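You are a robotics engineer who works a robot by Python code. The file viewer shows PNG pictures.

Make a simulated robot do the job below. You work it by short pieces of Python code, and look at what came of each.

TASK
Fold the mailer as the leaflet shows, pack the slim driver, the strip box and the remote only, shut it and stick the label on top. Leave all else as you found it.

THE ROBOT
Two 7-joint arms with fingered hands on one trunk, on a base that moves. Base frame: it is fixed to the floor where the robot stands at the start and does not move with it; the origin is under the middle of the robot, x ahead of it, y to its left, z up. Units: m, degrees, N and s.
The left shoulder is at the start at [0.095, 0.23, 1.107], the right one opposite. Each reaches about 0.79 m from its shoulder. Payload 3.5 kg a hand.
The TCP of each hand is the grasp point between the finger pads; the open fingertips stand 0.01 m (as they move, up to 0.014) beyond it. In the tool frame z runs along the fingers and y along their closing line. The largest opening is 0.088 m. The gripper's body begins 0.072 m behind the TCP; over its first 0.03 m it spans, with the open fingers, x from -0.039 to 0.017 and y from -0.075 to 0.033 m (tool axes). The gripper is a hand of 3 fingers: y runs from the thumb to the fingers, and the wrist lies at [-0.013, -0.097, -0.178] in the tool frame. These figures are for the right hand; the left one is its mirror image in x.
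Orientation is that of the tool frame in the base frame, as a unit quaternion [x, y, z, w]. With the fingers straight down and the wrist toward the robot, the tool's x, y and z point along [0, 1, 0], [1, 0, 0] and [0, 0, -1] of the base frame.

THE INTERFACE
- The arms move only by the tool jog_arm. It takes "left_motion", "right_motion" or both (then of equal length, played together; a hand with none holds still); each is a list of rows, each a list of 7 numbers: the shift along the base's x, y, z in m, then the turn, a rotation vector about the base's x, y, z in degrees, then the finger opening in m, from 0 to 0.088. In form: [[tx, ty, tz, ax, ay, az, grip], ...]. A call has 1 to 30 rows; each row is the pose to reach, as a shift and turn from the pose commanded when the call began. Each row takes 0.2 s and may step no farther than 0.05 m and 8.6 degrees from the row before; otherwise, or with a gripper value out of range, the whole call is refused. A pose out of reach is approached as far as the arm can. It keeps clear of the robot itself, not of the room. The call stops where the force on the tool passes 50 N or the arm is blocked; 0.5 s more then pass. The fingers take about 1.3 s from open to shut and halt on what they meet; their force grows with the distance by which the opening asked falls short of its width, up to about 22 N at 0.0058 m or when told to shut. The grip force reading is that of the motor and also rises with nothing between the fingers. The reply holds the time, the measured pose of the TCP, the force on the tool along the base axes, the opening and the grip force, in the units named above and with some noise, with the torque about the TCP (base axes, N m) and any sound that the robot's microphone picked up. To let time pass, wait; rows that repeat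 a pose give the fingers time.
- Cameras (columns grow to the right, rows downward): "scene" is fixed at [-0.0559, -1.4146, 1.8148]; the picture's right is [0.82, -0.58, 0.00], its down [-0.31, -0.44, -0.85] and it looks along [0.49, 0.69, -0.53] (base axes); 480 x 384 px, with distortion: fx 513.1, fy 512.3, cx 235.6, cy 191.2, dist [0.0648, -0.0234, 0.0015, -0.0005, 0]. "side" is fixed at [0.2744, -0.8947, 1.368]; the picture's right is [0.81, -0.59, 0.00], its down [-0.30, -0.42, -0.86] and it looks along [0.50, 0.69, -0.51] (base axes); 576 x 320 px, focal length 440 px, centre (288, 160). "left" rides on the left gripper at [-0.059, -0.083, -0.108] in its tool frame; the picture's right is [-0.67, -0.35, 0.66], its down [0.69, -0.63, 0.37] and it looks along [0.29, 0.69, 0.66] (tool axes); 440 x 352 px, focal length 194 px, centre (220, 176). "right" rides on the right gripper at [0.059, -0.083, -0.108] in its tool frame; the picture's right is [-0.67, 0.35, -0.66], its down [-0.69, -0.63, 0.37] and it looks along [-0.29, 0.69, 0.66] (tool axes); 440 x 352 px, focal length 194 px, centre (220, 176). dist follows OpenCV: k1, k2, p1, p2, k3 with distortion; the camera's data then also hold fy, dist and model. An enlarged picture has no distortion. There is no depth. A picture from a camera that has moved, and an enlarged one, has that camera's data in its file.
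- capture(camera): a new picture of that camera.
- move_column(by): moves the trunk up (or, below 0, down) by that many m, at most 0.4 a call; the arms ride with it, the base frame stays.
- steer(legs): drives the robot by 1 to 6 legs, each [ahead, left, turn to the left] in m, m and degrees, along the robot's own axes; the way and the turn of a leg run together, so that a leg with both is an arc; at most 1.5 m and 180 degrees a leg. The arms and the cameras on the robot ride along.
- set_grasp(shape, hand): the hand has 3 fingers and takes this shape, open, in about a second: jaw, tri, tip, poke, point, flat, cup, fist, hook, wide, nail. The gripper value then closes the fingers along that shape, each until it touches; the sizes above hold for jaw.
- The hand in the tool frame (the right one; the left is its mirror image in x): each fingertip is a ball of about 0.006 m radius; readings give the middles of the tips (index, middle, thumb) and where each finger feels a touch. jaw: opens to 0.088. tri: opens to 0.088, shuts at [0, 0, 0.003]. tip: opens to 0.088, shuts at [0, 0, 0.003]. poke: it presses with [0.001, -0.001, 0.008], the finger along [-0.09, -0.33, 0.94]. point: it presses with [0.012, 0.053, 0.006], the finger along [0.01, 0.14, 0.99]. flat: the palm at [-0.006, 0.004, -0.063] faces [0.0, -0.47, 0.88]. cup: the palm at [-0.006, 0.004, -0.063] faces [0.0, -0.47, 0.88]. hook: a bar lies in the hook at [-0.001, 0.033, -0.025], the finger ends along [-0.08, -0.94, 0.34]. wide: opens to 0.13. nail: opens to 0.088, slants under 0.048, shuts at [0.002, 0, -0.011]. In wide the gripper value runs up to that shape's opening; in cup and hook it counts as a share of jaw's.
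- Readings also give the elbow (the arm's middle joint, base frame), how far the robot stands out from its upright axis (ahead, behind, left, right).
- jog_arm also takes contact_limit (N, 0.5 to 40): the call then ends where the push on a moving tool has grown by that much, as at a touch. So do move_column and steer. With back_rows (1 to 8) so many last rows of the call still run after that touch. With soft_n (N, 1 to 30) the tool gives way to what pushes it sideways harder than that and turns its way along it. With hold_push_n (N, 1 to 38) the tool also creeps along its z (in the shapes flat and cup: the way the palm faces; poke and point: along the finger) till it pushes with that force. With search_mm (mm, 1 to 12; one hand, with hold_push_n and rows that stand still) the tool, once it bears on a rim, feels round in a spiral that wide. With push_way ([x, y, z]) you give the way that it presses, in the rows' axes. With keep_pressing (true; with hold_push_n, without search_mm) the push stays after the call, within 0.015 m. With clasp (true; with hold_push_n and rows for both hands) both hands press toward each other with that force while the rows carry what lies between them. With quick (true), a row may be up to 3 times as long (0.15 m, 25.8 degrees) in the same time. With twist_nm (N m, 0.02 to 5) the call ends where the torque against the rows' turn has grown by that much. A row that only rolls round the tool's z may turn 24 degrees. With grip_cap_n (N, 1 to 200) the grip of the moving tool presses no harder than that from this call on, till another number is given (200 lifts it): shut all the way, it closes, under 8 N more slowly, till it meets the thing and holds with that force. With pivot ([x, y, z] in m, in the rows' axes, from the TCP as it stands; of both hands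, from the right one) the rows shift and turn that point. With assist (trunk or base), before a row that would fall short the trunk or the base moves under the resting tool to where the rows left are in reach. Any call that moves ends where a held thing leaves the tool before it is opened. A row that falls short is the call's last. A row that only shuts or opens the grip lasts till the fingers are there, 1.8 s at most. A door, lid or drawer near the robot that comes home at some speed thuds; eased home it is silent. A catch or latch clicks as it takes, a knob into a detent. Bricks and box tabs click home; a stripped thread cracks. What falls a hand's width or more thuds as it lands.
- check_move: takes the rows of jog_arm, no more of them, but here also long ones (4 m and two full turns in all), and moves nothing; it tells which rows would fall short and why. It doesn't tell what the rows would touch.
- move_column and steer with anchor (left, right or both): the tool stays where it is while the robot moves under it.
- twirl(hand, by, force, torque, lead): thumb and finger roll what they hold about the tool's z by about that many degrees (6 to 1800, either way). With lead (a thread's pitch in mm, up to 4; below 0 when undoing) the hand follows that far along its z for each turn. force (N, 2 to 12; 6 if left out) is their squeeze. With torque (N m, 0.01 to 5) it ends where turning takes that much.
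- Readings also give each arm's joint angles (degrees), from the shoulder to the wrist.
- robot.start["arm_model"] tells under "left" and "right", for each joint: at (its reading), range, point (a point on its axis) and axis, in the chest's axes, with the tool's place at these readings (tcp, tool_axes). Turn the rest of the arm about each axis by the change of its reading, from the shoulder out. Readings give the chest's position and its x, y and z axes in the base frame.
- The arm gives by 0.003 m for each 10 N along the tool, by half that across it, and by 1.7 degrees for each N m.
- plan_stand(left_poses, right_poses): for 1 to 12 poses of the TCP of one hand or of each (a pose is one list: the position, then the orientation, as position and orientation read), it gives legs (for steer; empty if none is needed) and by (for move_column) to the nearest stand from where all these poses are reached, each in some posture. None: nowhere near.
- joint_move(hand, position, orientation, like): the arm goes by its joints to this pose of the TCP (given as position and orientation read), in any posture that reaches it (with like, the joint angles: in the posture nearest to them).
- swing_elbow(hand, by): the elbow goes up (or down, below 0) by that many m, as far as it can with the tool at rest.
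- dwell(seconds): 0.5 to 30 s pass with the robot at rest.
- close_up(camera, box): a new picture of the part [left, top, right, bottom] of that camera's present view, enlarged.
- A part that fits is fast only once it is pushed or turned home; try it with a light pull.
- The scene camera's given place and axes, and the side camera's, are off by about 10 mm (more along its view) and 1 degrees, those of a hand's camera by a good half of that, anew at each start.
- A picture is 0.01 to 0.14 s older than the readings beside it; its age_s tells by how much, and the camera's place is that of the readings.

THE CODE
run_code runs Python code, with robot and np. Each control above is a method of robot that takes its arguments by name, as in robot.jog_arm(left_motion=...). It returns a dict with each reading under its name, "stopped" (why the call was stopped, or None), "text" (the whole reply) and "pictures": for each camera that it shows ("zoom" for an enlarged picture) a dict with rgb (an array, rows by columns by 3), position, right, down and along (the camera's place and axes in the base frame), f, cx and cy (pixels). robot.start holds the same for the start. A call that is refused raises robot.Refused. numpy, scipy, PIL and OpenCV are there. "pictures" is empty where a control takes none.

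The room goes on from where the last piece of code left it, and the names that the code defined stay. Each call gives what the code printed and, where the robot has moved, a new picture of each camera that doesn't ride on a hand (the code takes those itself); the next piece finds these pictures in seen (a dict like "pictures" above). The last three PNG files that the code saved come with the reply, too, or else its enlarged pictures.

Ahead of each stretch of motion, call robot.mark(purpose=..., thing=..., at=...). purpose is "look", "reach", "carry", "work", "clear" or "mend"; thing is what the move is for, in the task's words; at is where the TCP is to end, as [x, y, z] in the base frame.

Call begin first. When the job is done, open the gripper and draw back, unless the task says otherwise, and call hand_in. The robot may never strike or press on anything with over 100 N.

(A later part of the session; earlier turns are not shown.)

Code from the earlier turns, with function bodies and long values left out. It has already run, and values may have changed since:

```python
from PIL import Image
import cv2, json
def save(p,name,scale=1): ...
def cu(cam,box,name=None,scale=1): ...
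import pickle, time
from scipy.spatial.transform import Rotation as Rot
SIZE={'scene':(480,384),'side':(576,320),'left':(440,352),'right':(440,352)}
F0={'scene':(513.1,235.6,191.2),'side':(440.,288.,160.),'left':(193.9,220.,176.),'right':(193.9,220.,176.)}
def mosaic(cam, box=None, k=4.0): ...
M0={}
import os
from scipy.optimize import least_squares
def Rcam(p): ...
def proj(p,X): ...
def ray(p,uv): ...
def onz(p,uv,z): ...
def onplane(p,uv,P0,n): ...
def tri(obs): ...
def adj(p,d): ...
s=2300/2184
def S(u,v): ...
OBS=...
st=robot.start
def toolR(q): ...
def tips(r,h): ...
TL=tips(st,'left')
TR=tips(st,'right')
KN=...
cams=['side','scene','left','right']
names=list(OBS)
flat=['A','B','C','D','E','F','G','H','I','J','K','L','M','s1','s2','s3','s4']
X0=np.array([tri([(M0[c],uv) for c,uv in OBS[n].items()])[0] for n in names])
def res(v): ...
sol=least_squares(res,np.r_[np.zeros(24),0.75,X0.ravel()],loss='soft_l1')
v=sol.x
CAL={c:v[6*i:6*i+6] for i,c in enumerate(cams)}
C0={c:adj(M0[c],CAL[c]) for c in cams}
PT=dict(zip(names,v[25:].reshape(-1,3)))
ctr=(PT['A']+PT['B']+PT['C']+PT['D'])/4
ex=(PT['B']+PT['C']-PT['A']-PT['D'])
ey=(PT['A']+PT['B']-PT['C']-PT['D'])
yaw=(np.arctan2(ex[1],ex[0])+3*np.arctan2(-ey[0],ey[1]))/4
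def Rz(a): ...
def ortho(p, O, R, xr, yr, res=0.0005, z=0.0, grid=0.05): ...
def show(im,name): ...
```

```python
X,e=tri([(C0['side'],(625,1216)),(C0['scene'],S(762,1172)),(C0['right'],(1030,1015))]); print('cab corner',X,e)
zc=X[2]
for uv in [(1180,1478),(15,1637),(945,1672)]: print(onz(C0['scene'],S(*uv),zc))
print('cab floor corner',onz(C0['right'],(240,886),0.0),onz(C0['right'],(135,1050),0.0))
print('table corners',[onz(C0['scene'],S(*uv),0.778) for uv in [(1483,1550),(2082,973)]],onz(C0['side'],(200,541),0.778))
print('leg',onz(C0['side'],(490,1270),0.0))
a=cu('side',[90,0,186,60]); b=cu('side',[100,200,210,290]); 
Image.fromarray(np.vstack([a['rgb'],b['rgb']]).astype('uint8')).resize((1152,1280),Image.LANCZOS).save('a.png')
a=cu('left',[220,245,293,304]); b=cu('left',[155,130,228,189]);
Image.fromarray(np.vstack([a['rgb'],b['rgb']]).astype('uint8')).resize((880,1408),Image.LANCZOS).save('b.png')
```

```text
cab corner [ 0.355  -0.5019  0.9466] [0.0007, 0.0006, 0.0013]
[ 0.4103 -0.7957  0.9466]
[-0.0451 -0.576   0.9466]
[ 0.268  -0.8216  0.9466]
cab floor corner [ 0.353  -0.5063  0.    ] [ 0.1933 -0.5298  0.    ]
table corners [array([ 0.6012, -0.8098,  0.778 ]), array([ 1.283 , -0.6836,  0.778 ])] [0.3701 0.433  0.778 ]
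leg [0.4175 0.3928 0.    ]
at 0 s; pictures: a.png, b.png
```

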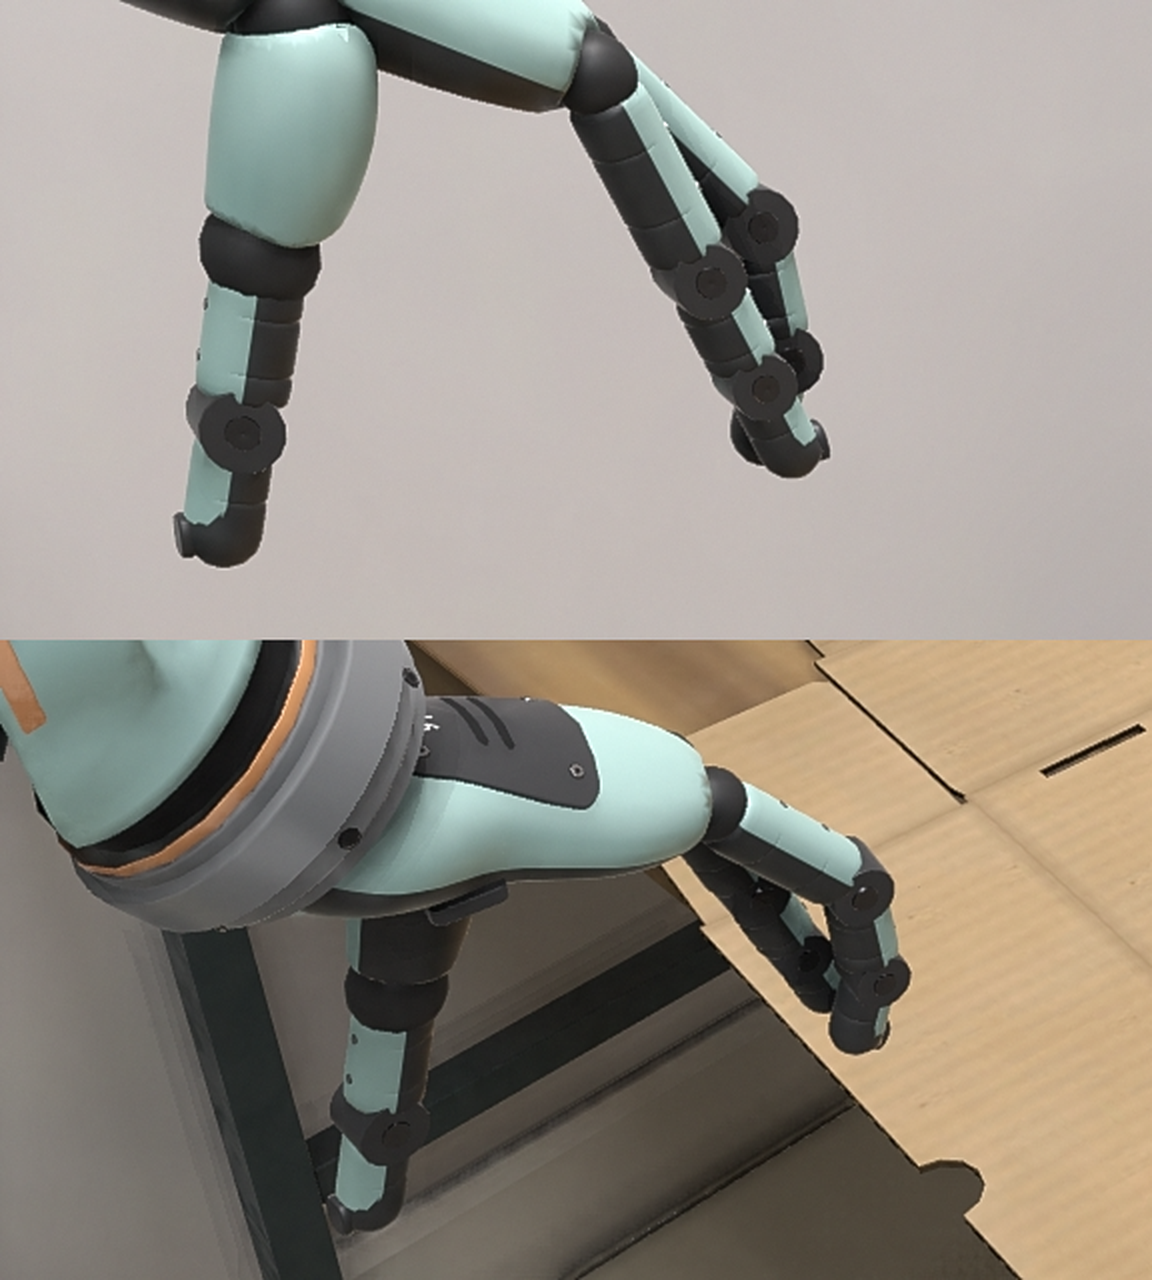

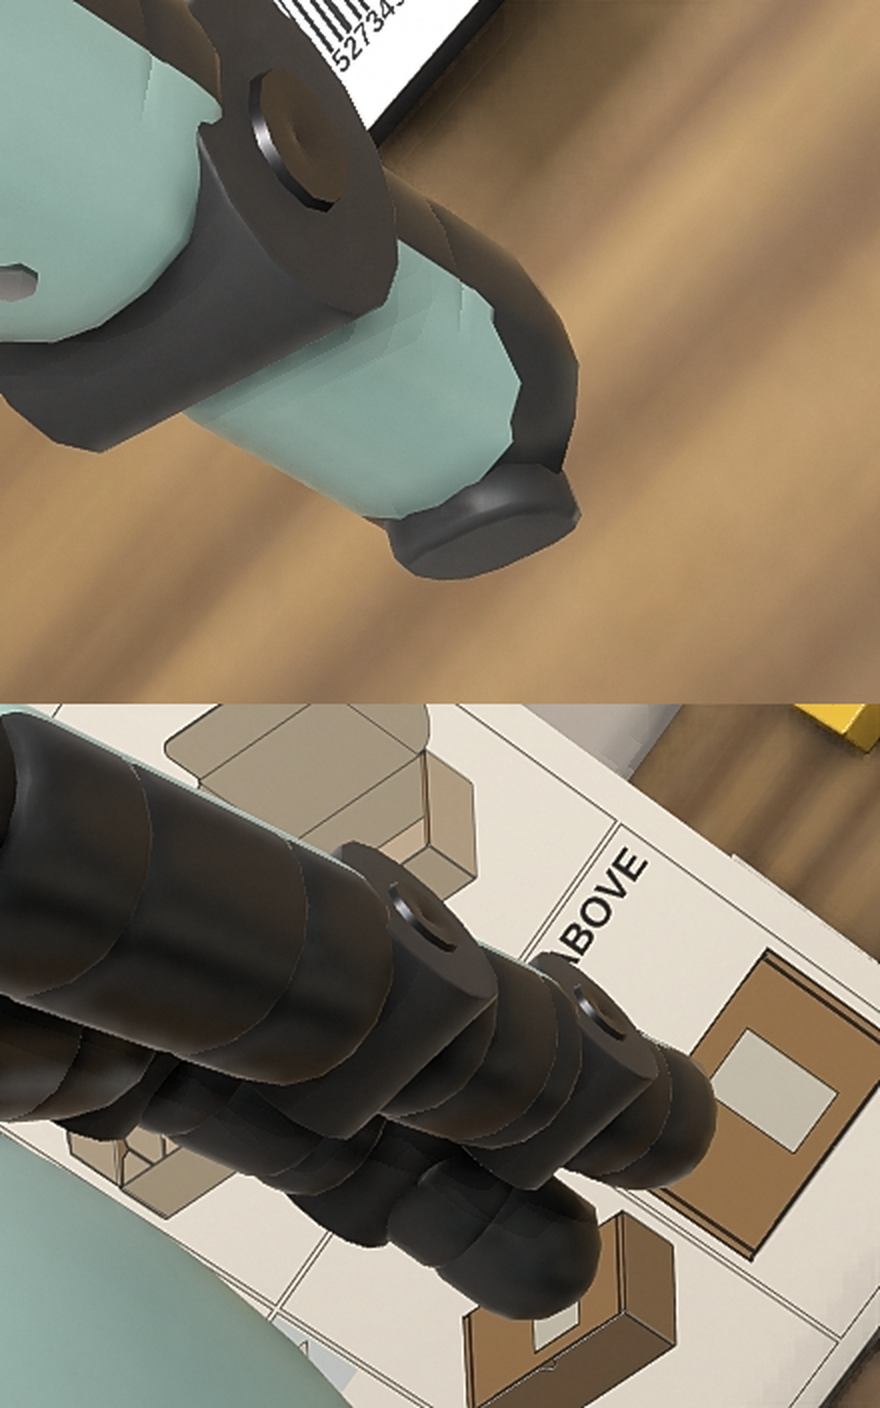

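```python
AM=st['arm_model']
def rotm(a,th):
    a=np.asarray(a,float); a=a/np.linalg.norm(a); K=np.array([[0,-a[2],a[1]],[a[2],0,-a[0]],[-a[1],a[0],0]])
    return np.eye(3)+np.sin(th)*K+(1-np.cos(th))*K@K
def orth(R):
    U,_,Vt=np.linalg.svd(R); return U@Vt
def chest(r): return np.array(r['chest position']),orth(np.array(r['chest axes']).T)
ARM={h:dict(at=np.array(AM[h]['at']),rng=np.array(AM[h]['range']),P=np.array(AM[h]['point']),A=np.array(AM[h]['axis']),tcp=np.array(AM[h]['tcp']),R=orth(np.array(AM[h]['tool_axes']).T)) for h in('left','right')}
def fk(h,q,ch,full=False):
    m=ARM[h]; R=ch[1].copy(); t=ch[0].copy(); Ps=[];As=[]
    for i in range(7):
        Ps.append(R@m['P'][i]+t); As.append(R@m['A'][i])
        Ri=rotm(m['A'][i],np.radians(q[i]-m['at'][i])); t=t+R@(m['P'][i]-Ri@m['P'][i]); R=R@Ri
    p=R@m['tcp']+t; Rt=R@m['R']
    return (p,Rt,np.array(Ps),np.array(As)) if full else (p,Rt)
def ik(h,p,R,ch,q0,it=60,marg=3):
    m=ARM[h]; q=np.array(q0,float); lo=m['rng'][:,0]+marg; hi=m['rng'][:,1]-marg
    for k in range(it):
        pp,RR,Ps,As=fk(h,q,ch,True)
        e=np.r_[p-pp,0.2*Rot.from_matrix(R@RR.T).as_rotvec()]
        if np.linalg.norm(e)<2e-4: break
        J=np.vstack([np.cross(As,pp-Ps).T,0.2*As.T]); 
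        for _ in range(3):
            dq=J.T@np.linalg.solve(J@J.T+1e-4*np.eye(6),e)
            bad=((q<=lo)&(dq<0))|((q>=hi)&(dq>0))
            if not bad.any(): break
            J[:,bad]=0
        dq=np.degrees(dq); dq*=min(1,15/max(1e-9,np.abs(dq).max())); q=np.clip(q+dq,lo,hi)
    return q,np.linalg.norm(e[:3]),np.degrees(np.linalg.norm(e[3:])/0.2)
for h in('left','right'):
    p,R,Ps,As=fk(h,st[h+'_joint angles'],chest(st),True); print(p,st[h+'_position']); print(Ps)
# hand outline in the tool frame (left hand, plane x=0)
pL=np.array(st['left_position']); RL=toolR(st['left_orientation'])
for n,uv,x in [('th tip',(419,199),0),('th IP',(424,160),0),('th MCP',(432,97),0),('th base',(445,15),0),('ix MCP',(560,27),-0.005),('ix PIP',(600,103),-0.005),('ix DIP',(620,140),-0.005),('ix tip',(630,167),-0.005),('mi PIP',(622,84),0.012),('mi DIP',(634,133),0.01)]:
    print(n,(onplane(C0['side'],uv,pL+RL@[x,0,0],RL[:,0])-pL)@RL)
for n,uv,x in [('flange',(525,305),0.013),('wristcap',(425,195),0.013),('wristlow',(420,305),0.013),('cam',(488,355),-0.059),('palm back',(590,330),0.013)]:
    print(n,(onplane(C0['scene'],S(*uv),pL+RL@[x,0,0],RL[:,0])-pL)@RL)
for z in (0.6,0.65,0.7,0.75): print(z,[onz(C0['scene'],S(*uv),z)[:2] for uv in [(175,920),(256,1050),(256,1085),(213,1132),(15,1208)]])
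```

```text
[ 0.5046 -0.0492  1.1355] [0.5093, -0.0509, 1.1318]
[[ 0.0754  0.1732  1.0762]
 [ 0.0944  0.2299  1.1072]
 [ 0.159   0.2402  1.1694]
 [ 0.3167  0.2361  1.3122]
 [ 0.3598  0.1515  1.326 ]
 [ 0.4077 -0.0365  1.3132]
 [ 0.4408 -0.0365  1.2693]]
[ 0.3902 -0.3982  0.9161] [0.3928, -0.3988, 0.9112]
[[ 0.0754 -0.1729  1.0762]
 [ 0.0818 -0.24    1.0758]
 [ 0.0806 -0.2941  1.1481]
 [ 0.1028 -0.4325  1.3082]
 [ 0.1757 -0.4397  1.2461]
 [ 0.293  -0.4111  1.0937]
 [ 0.3262 -0.411   1.0499]]
th tip [-0.     -0.0478  0.001 ]
th IP [ 0.     -0.0421 -0.016 ]
th MCP [ 0.    -0.033 -0.043]
th base [ 0.     -0.0203 -0.077 ]
ix MCP [-0.005   0.0283 -0.067 ]
ix PIP [-0.005   0.0413 -0.0308]
ix DIP [-0.005   0.0482 -0.0123]
ix tip [-0.005   0.0511  0.0012]
mi PIP [ 0.012   0.0592 -0.034 ]
mi DIP [ 0.01    0.0609 -0.0105]
flange [ 0.013  -0.0401 -0.1215]
wristcap [ 0.013  -0.0917 -0.2015]
wristlow [ 0.013  -0.1052 -0.1365]
cam [-0.059  -0.0943 -0.1264]
palm back [ 0.013  -0.     -0.0957]
0.6 [array([0.2641, 0.4267]), array([0.2613, 0.2148]), array([0.247 , 0.1727]), array([0.2021, 0.1375]), array([0.0583, 0.1384])]
0.65 [array([0.251 , 0.3514]), array([0.2484, 0.1483]), array([0.2346, 0.1079]), array([0.1916, 0.0741]), array([0.0537, 0.075 ])]
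0.7 [array([0.2379, 0.2762]), array([0.2354, 0.0818]), array([0.2222, 0.0432]), array([0.1811, 0.0108]), array([0.0491, 0.0116])]
0.75 [array([0.2248, 0.201 ]), array([0.2225, 0.0153]), array([ 0.2099, -0.0216]), array([ 0.1706, -0.0525]), array([ 0.0445, -0.0517])]
at 0 s; pictures: none, as the robot has not moved
```

```python
ZT=0.778
BOX=dict(O=np.array([ctr[0],ctr[1],ZT]),yaw=yaw)
def bx(u,v,w): return BOX['O']+Rz(BOX['yaw'])@np.array([u,v,w])
def tobox(p): return (np.asarray(p)-BOX['O'])@Rz(BOX['yaw'])
RN=np.array([[0,1,0],[1,0,0],[0,0,-1.]]).T
def ori(yw=0,tilt=0,roll=0,box=True):
    # yw: heading of the hand (left +); tilt: fingers swing forward from straight down; roll: about the heading
    R=Rz(np.radians(yw)+(BOX['yaw'] if box else 0))@Rot.from_euler('x',roll,degrees=True).as_matrix()@Rot.from_euler('y',-tilt,degrees=True).as_matrix()
    return R@RN
def pose7(p,R): return list(map(float,p))+list(map(float,Rot.from_matrix(R).as_quat()))
for L in ([0.7,-0.55,0.85],[0.7,-0.7,0.85],[0.7,-0.8,0.85],[0.95,-0.3,0.85],[1.05,-0.3,0.85],[1.0,-0.45,0.85],[1.1,-0.1,0.85]):
    try:
        r=robot.plan_stand(left_poses=[pose7(L,ori())],right_poses=[pose7([0.7,-0.5,0.9],ori())]); print(L,r['text'])
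    except robot.Refused as e: print(L,'refused',e)
```

```text
[0.7, -0.55, 0.85] legs: [[0.3, -0.15, 0.0], [0.0, 0.0, -60.0]]
by: 0.0
[0.7, -0.7, 0.85] legs: [[0.225, -0.15, 0.0], [0.0, 0.0, -60.0]]
by: -0.1
[0.7, -0.8, 0.85] legs: None
by: None
[0.95, -0.3, 0.85] legs: [[0.3, -0.15, 0.0], [0.0, 0.0, -30.0]]
by: 0.0
[1.05, -0.3, 0.85] legs: [[0.3, -0.15, 0.0], [0.0, 0.0, -60.0]]
by: 0.0
[1.0, -0.45, 0.85] legs: [[0.3, -0.15, 0.0], [0.0, 0.0, -60.0]]
by: 0.0
[1.1, -0.1, 0.85] legs: [[0.3, -0.15, 0.0], [0.0, 0.0, -30.0]]
by: 0.0
at 0 s; pictures: scene, side
```

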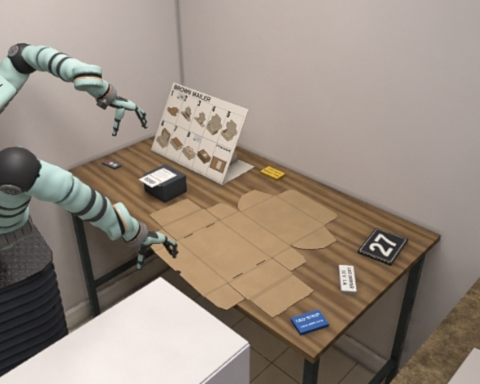

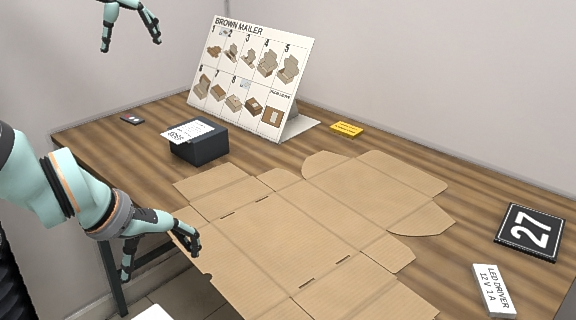

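```python
CH0=chest(st); B0=np.array(st['robot x, y, heading'])
def chest_at(x,y,hd,ch=None,b=None):
    ch=ch or CH0; b=B0 if b is None else b
    R=Rz(np.radians(hd-b[2])); return R@(ch[0]-[b[0],b[1],0])+[x,y,0],R@ch[1]
rng=np.random.default_rng(0)
def iks(h,p,R,ch,n=14):
    out=[]
    for i in range(n):
        q0=rng.uniform(ARM[h]['rng'][:,0],ARM[h]['rng'][:,1]); q,ep,er=ik(h,p,R,ch,q0,it=70)
        out.append((ep+er*0.003,q))
    return out
def frame(z,y):
    z=np.array(z,float); z/=np.linalg.norm(z); y=np.array(y,float); y-=z*(y@z); y/=np.linalg.norm(y)
    return Rz(BOX['yaw'])@np.array([np.cross(y,z),y,z]).T
KEY=[('left','press',bx(-0.02,0.07,0.012),ori(-45)),
('left','scoop',bx(0.19,0.11,0.05),frame([0.3,-1,-0.3],[0.5,0,-1])),
('left','lidup',bx(0.03,0.11,0.12),frame([0,-1,-0.3],[1,0,0])),
('left','roll',bx(0,0.11,0.04),ori(-90)),('left','rollhi',bx(0,0.17,0.16),ori(-90)),
('left','sidescoop',bx(-0.05,0.2,0.04),ori(0,50)),
('left','remote',np.array([0.6,0.39,0.785]),ori(0)),
('right','under',bx(-0.16,-0.05,0.003),ori(0,55)),('right','frontup',bx(-0.06,-0.05,0.07),ori(0,-10)),
('right','roll',bx(0,-0.11,0.04),ori(90)),('right','roll60',bx(0,-0.11,0.04),ori(60)),('right','rollhi',bx(0,-0.17,0.16),ori(90)),
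('right','driver',np.array([0.87,-0.665,0.79]),ori(-45)),('right','strip',np.array([0.67,-0.72,0.79]),ori(0))]
t=time.time()
for stand in [(0.05,-0.17,0),(0.2,-0.17,0),(0.2,-0.17,-20)]:
    ch=chest_at(*stand); print(stand)
    for h,n,p,R in KEY:
        o=iks(h,p,R,ch,8); ok=[q for e,q in o if e<0.002]
        print('  ',h,n,len(ok),round(min(e for e,q in o),3),np.round(ok[0]).tolist() if ok else '')
print(time.time()-t)
```

```text
(0.05, -0.17, 0)
   left press 3 0.0 [79.0, 19.0, -62.0, 73.0, -150.0, 68.0, -169.0]
   left scoop 0 0.04 
   left lidup 7 0.0 [49.0, -20.0, 21.0, 86.0, 53.0, -72.0, 44.0]
   left roll 3 0.0 [73.0, 3.0, -13.0, 52.0, -160.0, 101.0, 95.0]
   left rollhi 5 0.0 [77.0, 11.0, -7.0, 66.0, 101.0, -126.0, -0.0]
   left sidescoop 2 0.0 [85.0, 30.0, -104.0, 107.0, 35.0, -133.0, 169.0]
   left remote 7 0.0 [28.0, 75.0, -17.0, 73.0, -118.0, 54.0, 166.0]
   right under 5 0.0 [-13.0, 4.0, -4.0, 123.0, -160.0, 7.0, 160.0]
   right frontup 4 0.0 [47.0, 8.0, 8.0, 105.0, 64.0, -145.0, 60.0]
   right roll 7 0.0 [70.0, 22.0, 24.0, 44.0, 159.0, 145.0, 26.0]
   right roll60 3 0.0 [56.0, 44.0, -17.0, 68.0, -131.0, 96.0, 100.0]
   right rollhi 7 0.0 [90.0, 54.0, -60.0, 33.0, 161.0, -121.0, -51.0]
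   right driver 0 0.104 
   right strip 6 0.0 [78.0, 27.0, 96.0, 49.0, 125.0, 88.0, 84.0]
(0.2, -0.17, 0)
   left press 3 0.0 [36.0, -9.0, -32.0, 106.0, 38.0, -112.0, 42.0]
   left scoop 3 0.0 [101.0, 37.0, -105.0, 81.0, 71.0, -24.0, -169.0]
   left lidup 2 0.0 [19.0, -14.0, -9.0, 120.0, 50.0, -74.0, 64.0]
   left roll 3 0.0 [127.0, 29.0, -130.0, 101.0, -161.0, -9.0, -86.0]
   left rollhi 2 0.0 [150.0, 38.0, -144.0, 111.0, 26.0, 27.0, 74.0]
   left sidescoop 5 0.0 [52.0, 26.0, -91.0, 126.0, 61.0, 156.0, -161.0]
   left remote 6 0.0 [-2.0, 116.0, -37.0, 102.0, 6.0, 2.0, 107.0]
   right under 2 0.0 [9.0, 67.0, -78.0, 136.0, 61.0, 99.0, -99.0]
   right frontup 2 0.0 [-44.0, 144.0, 42.0, 134.0, 71.0, -49.0, 109.0]
   right roll 5 0.0 [102.0, -11.0, 114.0, 99.0, 39.0, 161.0, -54.0]
   right roll60 4 0.0 [27.0, 48.0, -0.0, 110.0, -137.0, 104.0, 112.0]
   right rollhi 5 0.0 [46.0, 61.0, -2.0, 93.0, 154.0, -136.0, -10.0]
   right driver 2 0.0 [66.0, 60.0, -52.0, 54.0, 67.0, -69.0, 76.0]
   right strip 6 0.0 [7.0, 63.0, 16.0, 89.0, 90.0, -72.0, 8.0]
(0.2, -0.17, -20)
   left press 2 0.0 [23.0, -3.0, -18.0, 125.0, 39.0, -122.0, 46.0]
   left scoop 3 0.0 [70.0, 69.0, -74.0, 105.0, -145.0, 44.0, -4.0]
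   left lidup 4 0.0 [9.0, 27.0, -11.0, 137.0, 35.0, -54.0, 103.0]
   left roll 4 0.0 [125.0, 58.0, -136.0, 122.0, -161.0, 7.0, -101.0]
   left rollhi 4 0.0 [-28.0, 140.0, 37.0, 124.0, 148.0, -26.0, -28.0]
   left sidescoop 2 0.0 [-22.0, 2.0, -40.0, 134.0, -77.0, -60.0, 86.0]
   left remote 4 0.0 [96.0, 144.0, -140.0, 100.0, -31.0, 13.0, 118.0]
   right under 3 0.0 [-28.0, -4.0, -14.0, 129.0, 93.0, -28.0, -86.0]
   right frontup 7 0.0 [126.0, 48.0, -121.0, 122.0, -130.0, 47.0, -103.0]
   right roll 4 0.0 [119.0, -16.0, 138.0, 75.0, -39.0, -121.0, -107.0]
   right roll60 5 0.0 [125.0, 41.0, -143.0, 90.0, -147.0, -33.0, -100.0]
   right rollhi 5 0.0 [85.0, 49.0, -52.0, 70.0, 153.0, -112.0, -37.0]
   right driver 0 0.036 
   right strip 4 0.0 [61.0, 6.0, 53.0, 75.0, 39.0, -112.0, -20.0]
17.123324871063232
at 0 s; pictures: none, as the robot has not moved
```

```python
lib=r'''
from scipy.interpolate import PchipInterpolator
from scipy.spatial.transform import Slerp
HANDS=('left','right')
def meas(r,h): return np.array(r[h+'_position'],float),toolR(r[h+'_orientation'])
def sync(r,hs=HANDS):
    for h in hs:
        p,R=meas(r,h); CMD[h]=[p,R,CMD[h][2] if h in CMD else 0.088]
def ang(Ra,Rb): return np.degrees(np.linalg.norm(Rot.from_matrix(Ra@Rb.T).as_rotvec()))
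def dense(h,wps,start=None,v=0.04,w=7.0,gs=0.015):
    P=[list(start or CMD[h])]
    for q in wps:
        q=list(q)+[None]*(3-len(q)); P.append([np.array(q[0],float) if q[0] is not None else P[-1][0],q[1] if q[1] is not None else P[-1][1],q[2] if q[2] is not None else P[-1][2]])
    T=[0]
    for a,b in zip(P,P[1:]): T.append(T[-1]+max(np.linalg.norm(a[0]-b[0])/v,ang(a[1],b[1])/w,abs(a[2]-b[2])/gs,1e-3))
    T=np.array(T); pos=np.array([q[0] for q in P]); 
    fp=PchipInterpolator(T,pos); fr=Slerp(T,Rot.from_matrix([q[1] for q in P])); G=[q[2] for q in P]
    return T[-1],lambda t:(fp(t),fr(min(t,T[-1])).as_matrix(),float(np.interp(t,T,G)))
def easef(n,e=1.5):
    s=np.minimum(1,np.minimum(np.arange(n)+0.8,n-np.arange(n)-0.2)/max(e,1e-6)); s=np.cumsum(s); return s/s[-1]
def plan(left=None,right=None,v=0.04,w=7.0,n=None,gs=0.015,e=1.5,start=None):
    D={h:dense(h,x,(start or {}).get(h),v,w,gs) for h,x in (('left',left),('right',right)) if x}
    n=n or max(1,int(np.ceil(max(d[0] for d in D.values())+(0.6 if e>1 else 0))))
    while True:
        s=easef(n,e); out={h:[d[1](t*d[0]) for t in s] for h,d in D.items()}; ok=True
        for h in out:
            Q=[(start or {}).get(h) or CMD[h]]+out[h]
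            for a,b in zip(Q,Q[1:]):
                if np.linalg.norm(a[0]-b[0])>0.0485 or ang(a[1],b[1])>8.3: ok=False
        if ok: return out
        n+=1
def rows(h,path):
    p0,R0,_=CMD[h]
    return [[*map(float,p-p0),*map(float,np.degrees(Rot.from_matrix(R@R0.T).as_rotvec())),float(np.clip(g,0,0.13))] for p,R,g in path]
def check(pl):
    n=len(next(iter(pl.values()))); idx=list(range(n)) if n<=30 else sorted(set(np.linspace(0,n-1,30).round().astype(int)))
    r=robot.check_move(**{h+'_motion':rows(h,[pl[h][i] for i in idx]) for h in pl}); return r['text']
def brief(r,hs=HANDS):
    s='t=%s stopped=%s'%(r.get('time_s'),r['stopped'])
    for h in hs:
        p,R=meas(r,h); Fb=np.array(r[h+'_force'])
        s+='\n %s box=%s err=%s ang=%.1f F=%s M=%s w=%s gf=%s q=%s'%(h[0].upper(),tobox(p),np.round((p-CMD[h][0])*1000,1),ang(R,CMD[h][1]),Fb,r[h+'_moment'],r[h+'_width'],r[h+'_gripper_force'],np.round(r[h+'_joint angles']).astype(int).tolist())
    known=('time_s','left_position','left_orientation','left_force:','left_moment','left_width','left_gripper_force','left_shape','left_fingertips','left_joint','left_elbow','right_position','right_orientation','right_force:','right_moment','right_width','right_gripper_force','right_shape','right_fingertips','right_joint','right_elbow','trunk travel','robot x','stands out','chest ')
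    ex=[l for l in r['text'].split('\n') if l and not l.startswith(known)]
    return s+('\n | '+' | '.join(ex) if ex else '')
def run(pl,hold=0,quiet=False,**kw):
    global LAST
    pl={h:list(x)+[x[-1]]*hold for h,x in pl.items()}
    n=len(next(iter(pl.values()))); k=int(np.ceil(n/30)); cuts=np.linspace(0,n,k+1).round().astype(int)
    for a,b in zip(cuts,cuts[1:]):
        r=robot.jog_arm(**{h+'_motion':rows(h,pl[h][a:b]) for h in pl},**kw); LAST=r; LOG.append(r['text'])
        for h in pl: CMD[h]=list(pl[h][b-1])
        if r['stopped'] or 'hold_push_n' in kw or 'soft_n' in kw or 'assist' in kw:
            if not quiet or r['stopped']: print(brief(r))
            for h in pl:
                p,R=meas(r,h); F=np.array(r[h+'_force']); Ft=F@R
                CMD[h][0]=p-R@(Ft*[0.00015,0.00015,0.0003]) if np.linalg.norm(F)>1.5 else p
                if ang(R,CMD[h][1])>1.2: CMD[h][1]=R
            if r['stopped']: return r
        elif not quiet and b==n: print(brief(r))
    return r
def go(left=None,right=None,v=0.04,w=7.0,n=None,gs=0.015,e=1.5,hold=0,quiet=False,**kw):
    return run(plan(left,right,v,w,n,gs,e),hold,quiet,**kw)
def mark(purpose,thing,at): robot.mark(purpose=purpose,thing=thing,at=[round(float(x),4) for x in at])
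def cal(p,cam): q=adj(p,CAL[cam]); q['cam']=cam; return q
def zoom(cam,c,size,name=None,scale=2):
    # enlarged picture about the world point c; size = width in m at that point
    if cam in('side','scene'): b=dict(C0[cam])
    else: b=cal(robot.capture(camera=cam)['pictures'][cam],cam)
    b['f'],b['cx'],b['cy']=F0[cam]; uv=proj(b,c)[0]; W,H=SIZE[cam]
    w=np.clip(size*b['f']/np.dot(np.array(c)-b['position'],b['along']),W/7,W); hh=w*H/W
    x=np.clip(uv[0]-w/2,0,W-w); y=np.clip(uv[1]-hh/2,0,H-hh)
    p=cal(robot.close_up(camera=cam,box=[float(x),float(y),float(x+w),float(y+hh)])['pictures']['zoom'],cam)
    if scale!=1:
        p['rgb']=cv2.resize(np.asarray(p['rgb']).astype('uint8'),None,fx=scale,fy=scale,interpolation=cv2.INTER_CUBIC)
        for k in('f','cx','cy'): p[k]*=scale
    if name: save(p,name)
    return p
# ---- mailer model
def mir(P): return [(u,-v) for u,v in P]
def neg(P): return [(-u,v) for u,v in P]
EAR=[(0.09,0.131),(0.09,0.209),(0.094,0.213),(0.158,0.213),(0.170,0.188),(0.174,0.131)]
DUST=[(0.178,0.1225),(0.181,0.14),(0.19,0.157),(0.205,0.172),(0.225,0.187),(0.25,0.202),(0.311,0.202),(0.339,0.1225)]
OUT=[(-0.0885,0.134),(0.0885,0.134),(0.0885,0.2225),(-0.0885,0.2225)]
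SP=[(-0.085,0.2225),(0.085,0.2225),(0.085,0.2295),(-0.085,0.2295)]
INN=[(-0.085,0.2295),(0.085,0.2295),(0.0815,0.315),(-0.0815,0.315)]
WALL=[(0.0875,-0.131),(0.176,-0.131),(0.176,0.131),(0.0875,0.131)]
PAN={'base':(None,None,None,[(-0.0875,-0.134),(0.0875,-0.134),(0.0875,0.134),(-0.0875,0.134)]),
'front':('base',(-0.0875,0),(0,1,0),neg(WALL)),'back':('base',(0.0875,0),(0,-1,0),WALL),
'eFL':('front',(0,0.131),(1,0,0),neg(EAR)),'eFR':('front',(0,-0.131),(-1,0,0),mir(neg(EAR))),
'eBL':('back',(0,0.131),(1,0,0),EAR),'eBR':('back',(0,-0.131),(-1,0,0),mir(EAR)),
'lid':('back',(0.176,0),(0,-1,0),[(0.176,-0.1225),(0.346,-0.1225),(0.346,0.1225),(0.176,0.1225)]),
'dL':('lid',(0,0.1225),(1,0,0),DUST),'dR':('lid',(0,-0.1225),(-1,0,0),mir(DUST)),
'tuck':('lid',(0.346,0),(0,-1,0),[(0.346,-0.1185),(0.407,-0.1185),(0.421,-0.1127),(0.427,-0.0985),(0.427,0.0985),(0.421,0.1127),(0.407,0.1185),(0.346,0.1185)]),
'oL':('base',(0,0.134),(1,0,0),OUT),'sL':('oL',(0,0.2225),(1,0,0),SP),'iL':('sL',(0,0.2295),(1,0,0),INN),
'oR':('base',(0,-0.134),(-1,0,0),mir(OUT)),'sR':('oR',(0,-0.2225),(-1,0,0),mir(SP)),'iR':('sR',(0,-0.2295),(-1,0,0),mir(INN))}
WH=0.0015
def frames(A,B=None):
    B=B or BOX; R0=Rz(B['yaw'])@B.get('tilt',np.eye(3)); T={'base':(R0,B['O'].copy())}
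    for n,(par,hp,ax,_) in PAN.items():
        if par is None: continue
        Rp,tp=T[par]; Ri=rotm(ax,np.radians(A.get(n,0))); c=np.array([hp[0],hp[1],WH]); T[n]=(Rp@Ri,tp+Rp@(c-Ri@c))
    return T
def ppt(A,n,u,v,d=0.0,B=None):
    R,t=frames(A,B)[n]; return R@np.array([u,v,WH+d])+t
def overlay(p,A,name=None,B=None,col=(0,255,255),only=None,pts=None):
    im=np.ascontiguousarray(np.asarray(p['rgb']).astype('uint8')).copy(); T=frames(A,B)
    for n in (only or PAN):
        R,t=T[n]; X=np.array([R@[u,v,WH]+t for u,v in PAN[n][3]])
        for a,b in zip(X,np.roll(X,-1,0)):
            if min((a-p['position'])@p['along'],(b-p['position'])@p['along'])<0.01: continue
            q=np.clip(proj(p,[a,b]),-2e4,2e4); cv2.line(im,tuple((q[0]*16).astype(int).tolist()),tuple((q[1]*16).astype(int).tolist()),col,1,cv2.LINE_AA,4)
    for x in (pts if pts is not None else []): cv2.circle(im,tuple(proj(p,x)[0].round().astype(int).tolist()),4,(255,0,0),1)
    if name: show(im,name)
    return im
def polydist(P2,poly):
    poly=np.array(poly); a=poly; b=np.roll(poly,-1,0); ab=b-a; ap=P2[:,None]-a[None]
    t=np.clip((ap*ab).sum(-1)/(ab*ab).sum(-1),0,1); d=np.linalg.norm(ap-t[...,None]*ab,axis=-1).min(1)
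    cr=ab[None,:,0]*ap[...,1]-ab[None,:,1]*ap[...,0]; ins=(cr>=0).all(1)|(cr<=0).all(1)
    return np.where(ins,0,d)
# ---- hand as spheres (right hand; x mirrored for the left)
def chain(pts,rs,name,step=0.006):
    out=[]
    for a,b,ra,rb in zip(pts,pts[1:],rs,rs[1:]):
        k=max(2,int(np.linalg.norm(np.subtract(a,b))/max(step,0.5*min(ra,rb)))+1)
        out+=[(np.array(a)+(np.array(b)-a)*s,ra+(rb-ra)*s,name) for s in np.linspace(0,1,k)]
    return out
SK={'open':dict(th=[(0.002,-0.020,-0.077),(0.001,-0.034,-0.043),(0,-0.044,-0.016),(0,-0.05,0.001)],ix=[(0.008,0.027,-0.067),(0.007,0.040,-0.031),(0.006,0.046,-0.012),(0.005,0.049,0.002)],mi=[(-0.013,0.027,-0.067),(-0.012,0.054,-0.034),(-0.010,0.055,-0.012),(-0.009,0.05,0.003)]),
'shut':dict(th=[(0.002,-0.020,-0.077),(0.001,-0.024,-0.041),(0,-0.016,-0.014),(0,-0.007,0.003)],ix=[(0.008,0.027,-0.067),(0.007,0.022,-0.028),(0.006,0.014,-0.009),(0.005,0.006,0.003)],mi=[(-0.013,0.027,-0.067),(-0.012,0.030,-0.026),(-0.010,0.018,-0.007),(-0.009,0.006,0.003)])}
_HC={}
def handsph(h,g):
    key=(h,round(g,3))
    if key in _HC: return _HC[key]
    s=g/0.088; o=[]
    for f,rs in(('th',[0.015,0.011,0.008,0.0063]),('ix',[0.009,0.008,0.007,0.006]),('mi',[0.009,0.008,0.007,0.006])):
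        o+=chain(list(np.array(SK['shut'][f])*(1-s)+np.array(SK['open'][f])*s),rs,f)
    for x in(0.004,-0.014,-0.026): o+=chain([(x,0.018,-0.074),(x,-0.04,-0.10)],[0.013,0.016],'palm')
    for a in np.arange(0,360,30):
        c,sn=np.cos(np.radians(a)),np.sin(np.radians(a)); o.append((np.array([-0.013+0.032*c,-0.05+0.032*sn*0.8,-0.117-0.032*sn*0.6]),0.014,'flange'))
    o+=[(np.array([-0.013,-0.072,-0.145]),0.044,'wrist'),(np.array([-0.013,-0.097,-0.178]),0.058,'wrist'),(np.array([0.056,-0.092,-0.118]),0.023,'cam')]
    C=np.array([a for a,_,_ in o]); 
    if h=='left': C[:,0]*=-1
    _HC[key]=(C,np.array([a for _,a,_ in o]),np.array([a for _,_,a in o])); return _HC[key]
def hworld(h,pose):
    C,r,n=handsph(h,pose[2]); return C@pose[1].T+pose[0],r,n
def boxdist(X,c,yw,half):
    q=np.abs((X-c)@Rz(np.radians(yw)))-half; return np.linalg.norm(np.maximum(q,0),axis=1)+np.minimum(q.max(1),0)
OBST={'table':(np.array([0.8265,-0.125,ZT-0.015]),10.5,np.array([0.347,0.632,0.015])),'cabinet':(np.array([0.088,-0.704,0.4733]),10.5,np.array([0.3,0.15,0.4733])),'printer':(np.array([0.672,0.083,0.816]),11,np.array([0.058,0.058,0.039]))}
def clear(h,pose,A=None,other=None,B=None):
    X,r,n=hworld(h,pose); o={}
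    def put(k,d): i=np.argmin(d); o[k]=(d[i],n[i])
    for k,b in OBST.items(): put(k,boxdist(X,*b)-r)
    e1=PT['lf4']-PT['lf2']; e2=PT['lf1']-PT['lf2']; l1,l2=np.linalg.norm(e1),np.linalg.norm(e2); Rl=np.array([e1/l1,e2/l2,np.cross(e1,e2)/l1/l2]).T; Y=(X-PT['lf2'])@Rl
    put('leaflet',np.hypot(polydist(Y[:,:2],[(0,0),(l1,0),(l1,l2),(0,l2)]),Y[:,2])-r)
    if A is not None:
        for k,(R,t) in frames(A,B).items():
            Y=(X-t)@R; put(k,np.hypot(polydist(Y[:,:2],PAN[k][3]),Y[:,2]-WH)-r-0.0015)
    if other is not None:
        X2,r2,n2=hworld('left' if h=='right' else 'right',other); put('other',(np.linalg.norm(X[:,None]-X2[None],axis=-1)-r2[None]).min(1)-r)
    return o
def report(pl,A=None,thr=0.012,B=None):
    for h in pl:
        best={}; oh='left' if h=='right' else 'right'
        for i,pose in enumerate(pl[h]):
            Ai=A[i] if isinstance(A,list) else A
            for k,(d,n) in clear(h,pose,Ai,pl[oh][i] if oh in pl else CMD[oh],B).items():
                if k not in best or d<best[k][0]: best[k]=(d,n,i)
        print(h,len(pl[h]),'rows:',', '.join('%s %.0fmm(%s,row%d)'%(k,d*1000,n,i) for k,(d,n,i) in best.items() if d<(thr if k!='other' else 0.04)))
def drawhand(im,p,h,pose,col=(255,0,255)):
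    X,r,n=hworld(h,pose)
    for x,rr in zip(X,r):
        d=(x-p['position'])@p['along']
        if d>0.02: cv2.circle(im,tuple(proj(p,x)[0].round().astype(int).tolist()),int(rr*p['f']/d),col,1)
    return im
'''
open('lib.py','w').write(lib); CMD={}; LOG=[]; LAST=st; exec(lib); sync(st)
ANG={}
im=overlay(C0['scene'],ANG)
for h in HANDS: drawhand(im,C0['scene'],h,CMD[h])
show(im[150:1500,300:1800],'a.png')
```

```text
at 0 s; pictures: a.png
```

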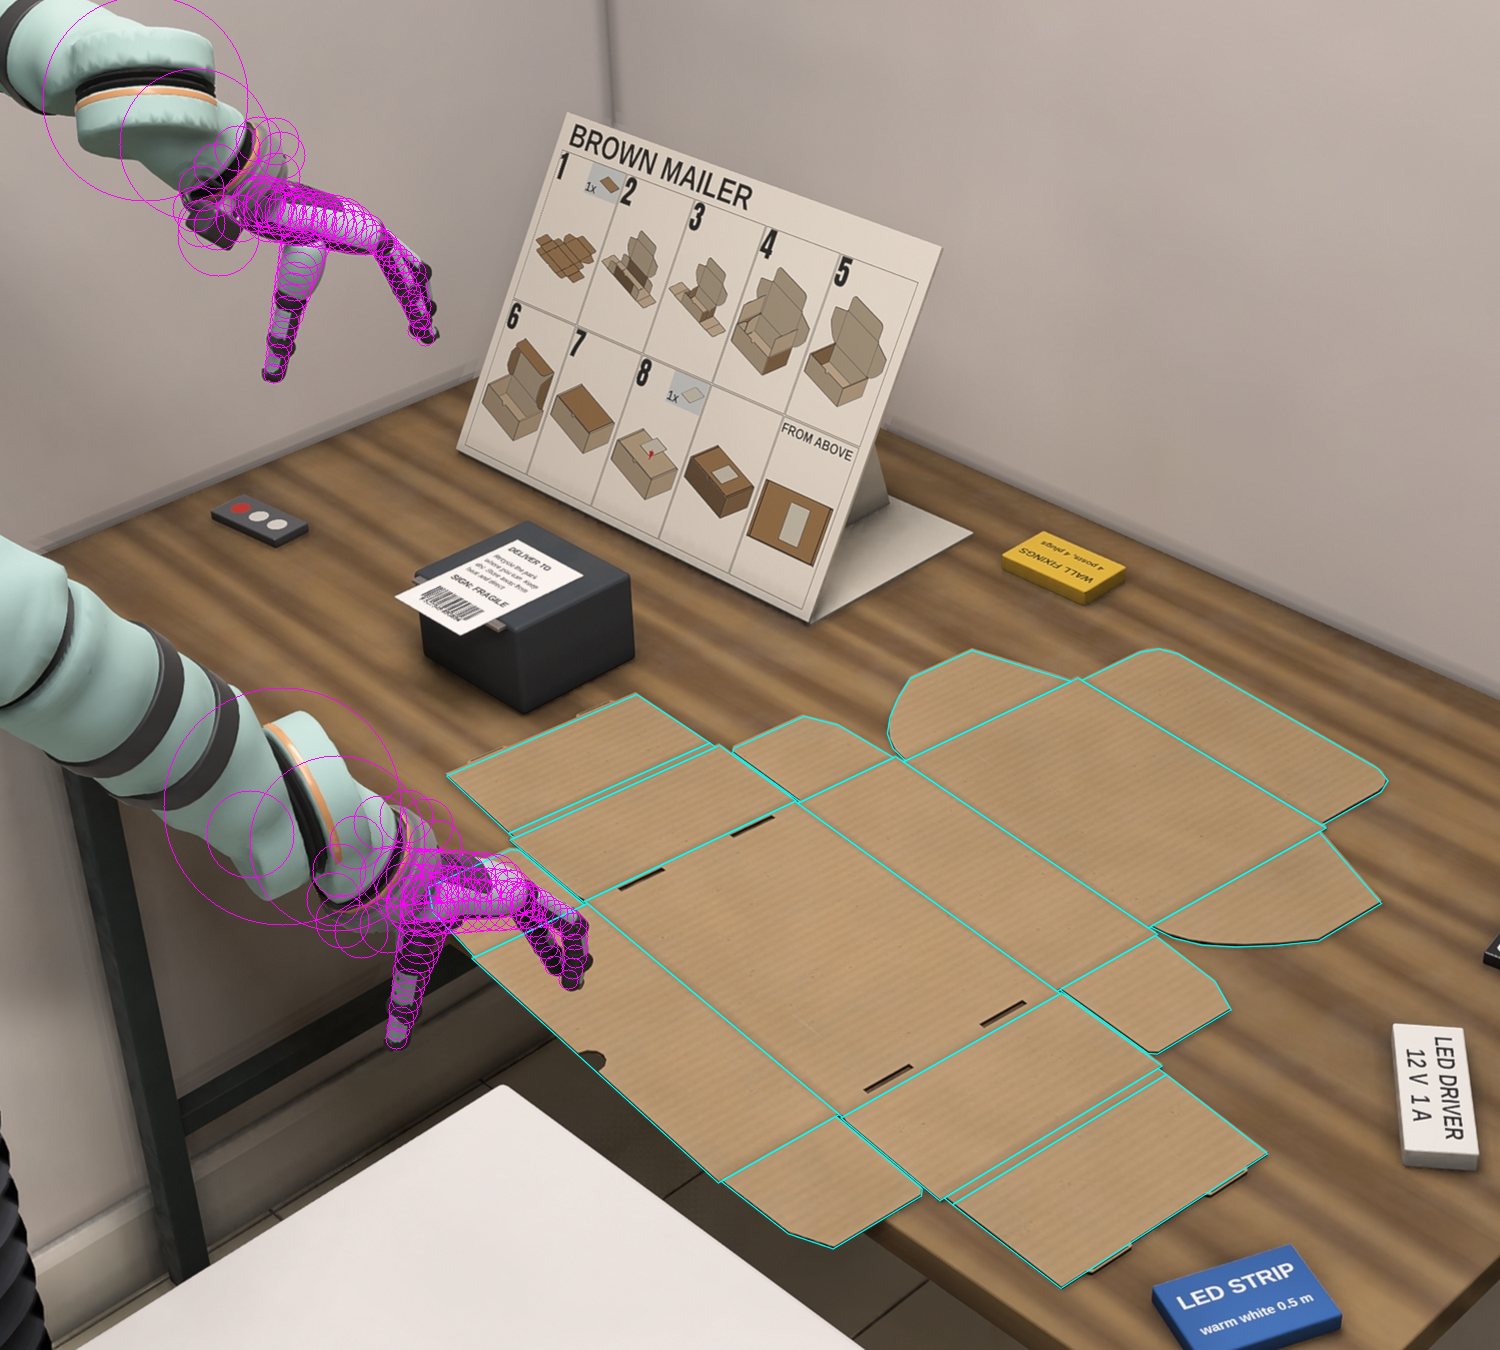

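```python
def tipoff(h,g,f):
    s=g/0.088; t=np.array(SK['shut'][f][-1])*(1-s)+np.array(SK['open'][f][-1])*s
    if h=='left': t=t*[-1,1,1]
    return t
def at(h,X,R,g,f='th'):
    t=(tipoff(h,g,'ix')+tipoff(h,g,'mi'))/2 if f=='fi' else tipoff(h,g,f)
    return (np.array(X)-R@t,R,g)
gL=0.04
def frontpose(a,tl,yw=-35,r=0.078,v=0.075,gap=0):
    return at('left',ppt({'front':a},'front',-0.0875-r,v,-0.0078-gap),ori(yw,tl),gL)
Rp=ori(10,0)
pre=plan(left=[at('left',bx(-0.20,0.10,0.06),ori(-35,42),gL),at('left',bx(-0.195,0.085,-0.008),ori(-35,48),gL)],right=[(bx(-0.08,-0.07,0.10),ori(5),0.04),(bx(0.02,-0.07,0.022),Rp,0.004)])
report(pre,ANG); print(check(pre))
S1={h:pre[h][-1] for h in pre}
als=list(range(0,111,10))
arc={'left':[frontpose(0,48,gap=0.006)]+[frontpose(a,48-0.15*a) for a in als]}; arc['right']=[(bx(0.02,-0.07,0.012),Rp,0.004)]*len(arc['left'])
report(arc,[{}]+[{'front':a} for a in als])
print(check({h:pre[h][::2]+arc[h] for h in pre}))
```

```text
left 11 rows: 
right 11 rows: base 10mm(th,row10)
left hand would fall short: row 7, 8, 9, 10, 11 (row 7: the arm would meet the robot's body; short by 0.04 m and 6.0 degrees; another posture of the arm reaches the last pose; with assist the robot looks for a place from which the rows are in reach)
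right hand would fall short: row 9, 10, 11 (row 9: joint 1, 2 at its end (1 is at the shoulder); short by 0.024 m and 1.0 degrees; another posture of the arm reaches the last pose; with assist the robot looks for a place from which the rows are in reach)
left fingertips at the last pose, as now bent (base frame): [[0.497, -0.289, 0.829], [0.505, -0.277, 0.829], [0.442, -0.25, 0.755]]
right fingertips at the last pose, as now bent (base frame): [[0.729, -0.382, 0.801], [0.734, -0.396, 0.8], [0.634, -0.411, 0.802]]
left 13 rows: table 5mm(th,row0), front -7mm(th,row1)
right 13 rows: table 3mm(th,row0), base -0mm(th,row0), front 10mm(flange,row12)
left hand would fall short: row 4, 5, 6, 7, 8, 9, 10, 11, 12, 13, 14, 15, 16, 17, 18, 19 (row 4: the arm would meet the robot's body; short by 0.046 m and 7.0 degrees; another posture of the arm reaches the last pose; with assist the robot looks for a place from which the rows are in reach)
right hand would fall short: row 5, 6, 7, 8, 9, 10, 11, 12, 13, 14, 15, 16, 17, 18, 19 (row 5: joint 1, 2 at its end (1 is at the shoulder); short by 0.023 m and 1.0 degrees; another posture of the arm reaches the last pose; with assist the robot looks for a place from which the rows are in reach)
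left fingertips at the last pose, as now bent (base frame): [[0.636, -0.296, 0.897], [0.645, -0.285, 0.897], [0.566, -0.249, 0.846]]
right fingertips at the last pose, as now bent (base frame): [[0.729, -0.382, 0.791], [0.734, -0.396, 0.79], [0.634, -0.411, 0.792]]
at 0 s; pictures: scene, side
```

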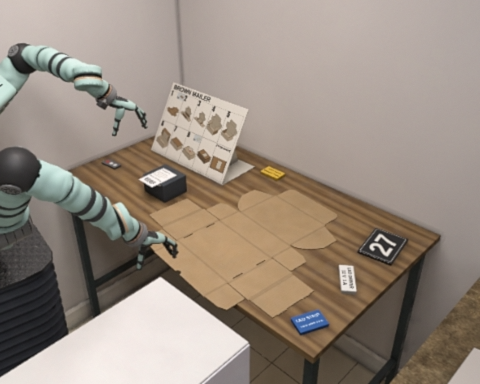

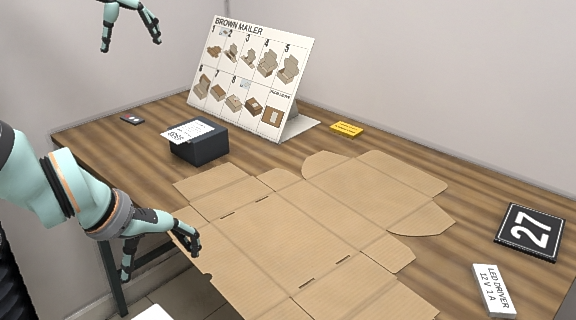

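```python
lib2=r'''
def armsph(h,q,ch):
    p,R,Ps,As=fk(h,q,ch,True)
    X=np.array([Ps[2]+(Ps[3]-Ps[2])*s for s in(0,0.33,0.66,1)]+[Ps[4]+(Ps[5]-Ps[4])*s for s in(0,0.33,0.66,1)]+[Ps[6]])
    return X,np.array([0.055,0.055,0.055,0.062,0.055,0.052,0.05,0.058,0.045]),p,R
def armclear(h,q,ch,base,A=None):
    X,r,p,R=armsph(h,q,ch); o={}
    for k in('cabinet','table','printer'): o[k]=(boxdist(X,*OBST[k])-r).min()
    Xc=(X-ch[0])@ch[1]; Xc=Xc[1:]; rc=r[1:]
    o['chest']=(boxdist(Xc,np.array([0,0,-0.02]),0,np.array([0.06,0.09,0.12]))-0.05-rc).min()
    o['column']=(boxdist(X,np.array([base[0],base[1],0.42]),base[2],np.array([0.15,0.13,0.40]))-0.05-r).min()
    if A is not None:
        d=1
        for k,(Rp,t) in frames(A).items():
            Y=(X-t)@Rp; d=min(d,(np.hypot(polydist(Y[:,:2],PAN[k][3]),Y[:,2]-WH)-r).min())
        o['mailer']=d
    return o
def jmarg(h,q): return np.minimum(q-ARM[h]['rng'][:,0],ARM[h]['rng'][:,1]-q)
def track(h,path,q0,ch,base,A=None):
    q=np.array(q0,float); Q=[]; err=0; cl={}; jm=999; jump=0
    for i,(p,R,g) in enumerate(path):
        q1,ep,er=ik(h,p,R,ch,q,it=25); err=max(err,ep+er*0.003); jump=max(jump,np.abs(q1-q).max()); q=q1; Q.append(q); jm=min(jm,jmarg(h,q).min())
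        for k,d in armclear(h,q,ch,base,A[i] if isinstance(A,list) else A).items(): cl[k]=min(cl.get(k,9),d)
    return dict(Q=np.array(Q),err=err,jm=jm,jump=jump,cl=cl)
def tstr(t): return 'err %.3f jm %.0f jump %.0f '%(t['err'],t['jm'],t['jump'])+' '.join('%s %.0f'%(k,d*1000) for k,d in t['cl'].items() if d<0.08)+' q0 %s qN %s'%(np.round(t['Q'][0]).astype(int).tolist(),np.round(t['Q'][-1]).astype(int).tolist())
def postures(h,path,ch,base,n=40,A=None,top=5,qn=None,show=True):
    out=[]
    for i in range(n):
        lo,hi=ARM[h]['rng'].T; q0=rng.uniform(lo,hi); q0[:4]=rng.uniform([-10,0,-90,40],[120,110,60,130])
        q,ep,er=ik(h,path[0][0],path[0][1],ch,q0,it=50,marg=8)
        if ep>0.001 or er>0.5 or any(np.abs(q-t['Q'][0]).max()<14 for t in out): continue
        t=track(h,path,q,ch,base,A); t['score']=min(t['jm'],30)-3000*t['err']+600*min(min(t['cl'].values()),0.04)-0.3*max(0,t['jump']-15)-0.5*max(0,25-np.abs(t['Q'][:,5]).min()); out.append(t)
    out.sort(key=lambda t:-t['score'])
    if show:
        for t in out[:top]: print('   %.0f'%t['score'],tstr(t),'elbow',fk(h,t['Q'][0],ch,True)[2][3].round(2))
    return out
def now(r=None):
    r=r or LAST; return chest(r),np.array(r['robot x, y, heading'])
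def predict(pl,A=None):
    ch,b=now()
    for h in pl: print(h,tstr(track(h,pl[h],LAST[h+'_joint angles'],ch,b,A)))
'''
exec(lib2)
predict(pre)
t=time.time()
for stand in [(0.003,0,0.3),(0.0,-0.17,0)]:
    ch=chest_at(*stand); print(stand)
    print(' left'); postures('left',[pre['left'][-1]]+arc['left'][::2],ch,stand,n=50)
    print(' right'); postures('right',[pre['right'][-1]],ch,stand,n=40)
print(time.time()-t)
```

```text
left err 0.070 jm 3 jump 23 chest -44 q0 [143, 35, -92, 90, -114, 91, -122] qN [135, -20, -133, 77, -161, 63, -46]
right err 0.106 jm 3 jump 40  q0 [11, 143, -31, 132, 51, -9, 88] qN [-63, 144, 39, 80, 139, -7, -11]
(0.003, 0, 0.3)
 left
   38 err 0.000 jm 14 jump 10 table 65 chest 50 column 51 q0 [83, -7, -98, 71, 2, -84, 136] qN [103, -4, -92, 51, 32, -48, 105] elbow [0.34 0.1  0.96]
   36 err 0.000 jm 14 jump 10 table 65 chest 46 column 38 q0 [62, -7, -77, 71, -22, -70, 111] qN [87, -8, -63, 51, 17, -53, 81] elbow [0.29 0.13 0.88]
   33 err 0.000 jm 11 jump 10 table 65 chest 37 column 51 q0 [96, -10, -111, 71, 17, -88, 152] qN [113, -6, -109, 51, 40, -43, 118] elbow [0.34 0.07 1.01]
   26 err 0.000 jm 3 jump 16 table 65 chest 45 column 51 q0 [75, -6, -90, 71, 127, 79, -99] qN [80, -12, -49, 50, 161, 52, -137] elbow [0.32 0.12 0.92]
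   -24 err 0.000 jm 5 jump 11 table 65 chest 18 column -48 q0 [43, -15, -58, 71, 109, 50, -118] qN [75, -18, -35, 50, 153, 51, -148] elbow [0.22 0.11 0.83]
 right
   54 err 0.000 jm 50 jump 0  q0 [59, 27, 27, 55, 50, -91, -7] qN [59, 27, 27, 55, 50, -91, -7] elbow [ 0.33 -0.34  0.92]
   54 err 0.000 jm 53 jump 0 cabinet 63 q0 [56, 34, 12, 55, 62, -86, -1] qN [56, 34, 12, 55, 62, -86, -1] elbow [ 0.32 -0.37  0.93]
   54 err 0.000 jm 30 jump 0  q0 [76, 11, 74, 56, 134, 93, 93] qN [76, 11, 74, 56, 134, 93, 93] elbow [ 0.37 -0.25  0.96]
   54 err 0.000 jm 35 jump 0  q0 [76, 12, 73, 56, 11, -93, -31] qN [76, 12, 73, 56, 11, -93, -31] elbow [ 0.37 -0.25  0.96]
   54 err 0.000 jm 54 jump 0 cabinet 45 q0 [73, 64, -68, 56, 109, -46, 2] qN [73, 64, -68, 56, 109, -46, 2] elbow [ 0.31 -0.44  1.04]
(0.0, -0.17, 0)
 left
   47 err 0.000 jm 37 jump 12 table 65 column 29 q0 [39, 19, -63, 107, -29, -57, 88] qN [66, 20, -51, 92, 23, -62, 68] elbow [0.23 0.12 0.82]
   8 err 0.000 jm 29 jump 12 table 65 chest 63 column -34 q0 [23, 7, -47, 106, -30, -40, 60] qN [55, 7, -35, 91, 20, -64, 47] elbow [0.15 0.08 0.78]
   -3 err 0.008 jm 3 jump 39 table 65 chest 78 column 50 q0 [64, 26, -88, 107, 119, 80, -104] qN [53, 5, -33, 91, 161, 65, -169] elbow [0.33 0.12 0.91]
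   -8 err 0.008 jm 3 jump 57 table 65 chest 78 column 50 q0 [81, 24, -105, 107, 121, 94, -94] qN [53, 5, -33, 91, 161, 65, -169] elbow [0.38 0.09 0.97]
   -20 err 0.008 jm 3 jump 19 table 65 chest 78 column 2 q0 [31, 14, -55, 106, 124, 48, -130] qN [53, 5, -33, 91, 161, 65, -169] elbow [0.19 0.1  0.8 ]
 right
   54 err 0.000 jm 46 jump 0  q0 [95, 54, -101, 71, 91, -35, 43] qN [95, 54, -101, 71, 91, -35, 43] elbow [ 0.36 -0.55  1.1 ]
   52 err 0.000 jm 69 jump 0 cabinet 36 q0 [81, 54, -75, 71, 83, -50, 42] qN [81, 54, -75, 71, 83, -50, 42] elbow [ 0.35 -0.57  1.04]
   47 err 0.000 jm 32 jump 0 cabinet 29 q0 [58, 9, 18, 70, 38, -94, 11] qN [58, 9, 18, 70, 38, -94, 11] elbow [ 0.32 -0.42  0.89]
   42 err 0.000 jm 18 jump 0 chest 69 column 80 q0 [66, -5, 45, 70, 141, 94, 117] qN [66, -5, 45, 70, 141, 94, 117] elbow [ 0.33 -0.35  0.91]
   41 err 0.000 jm 18 jump 0  q0 [96, 54, -103, 71, -106, 34, -154] qN [96, 54, -103, 71, -106, 34, -154] elbow [ 0.36 -0.55  1.1 ]
4.212806463241577
at 0 s; pictures: none, as the robot has not moved
```

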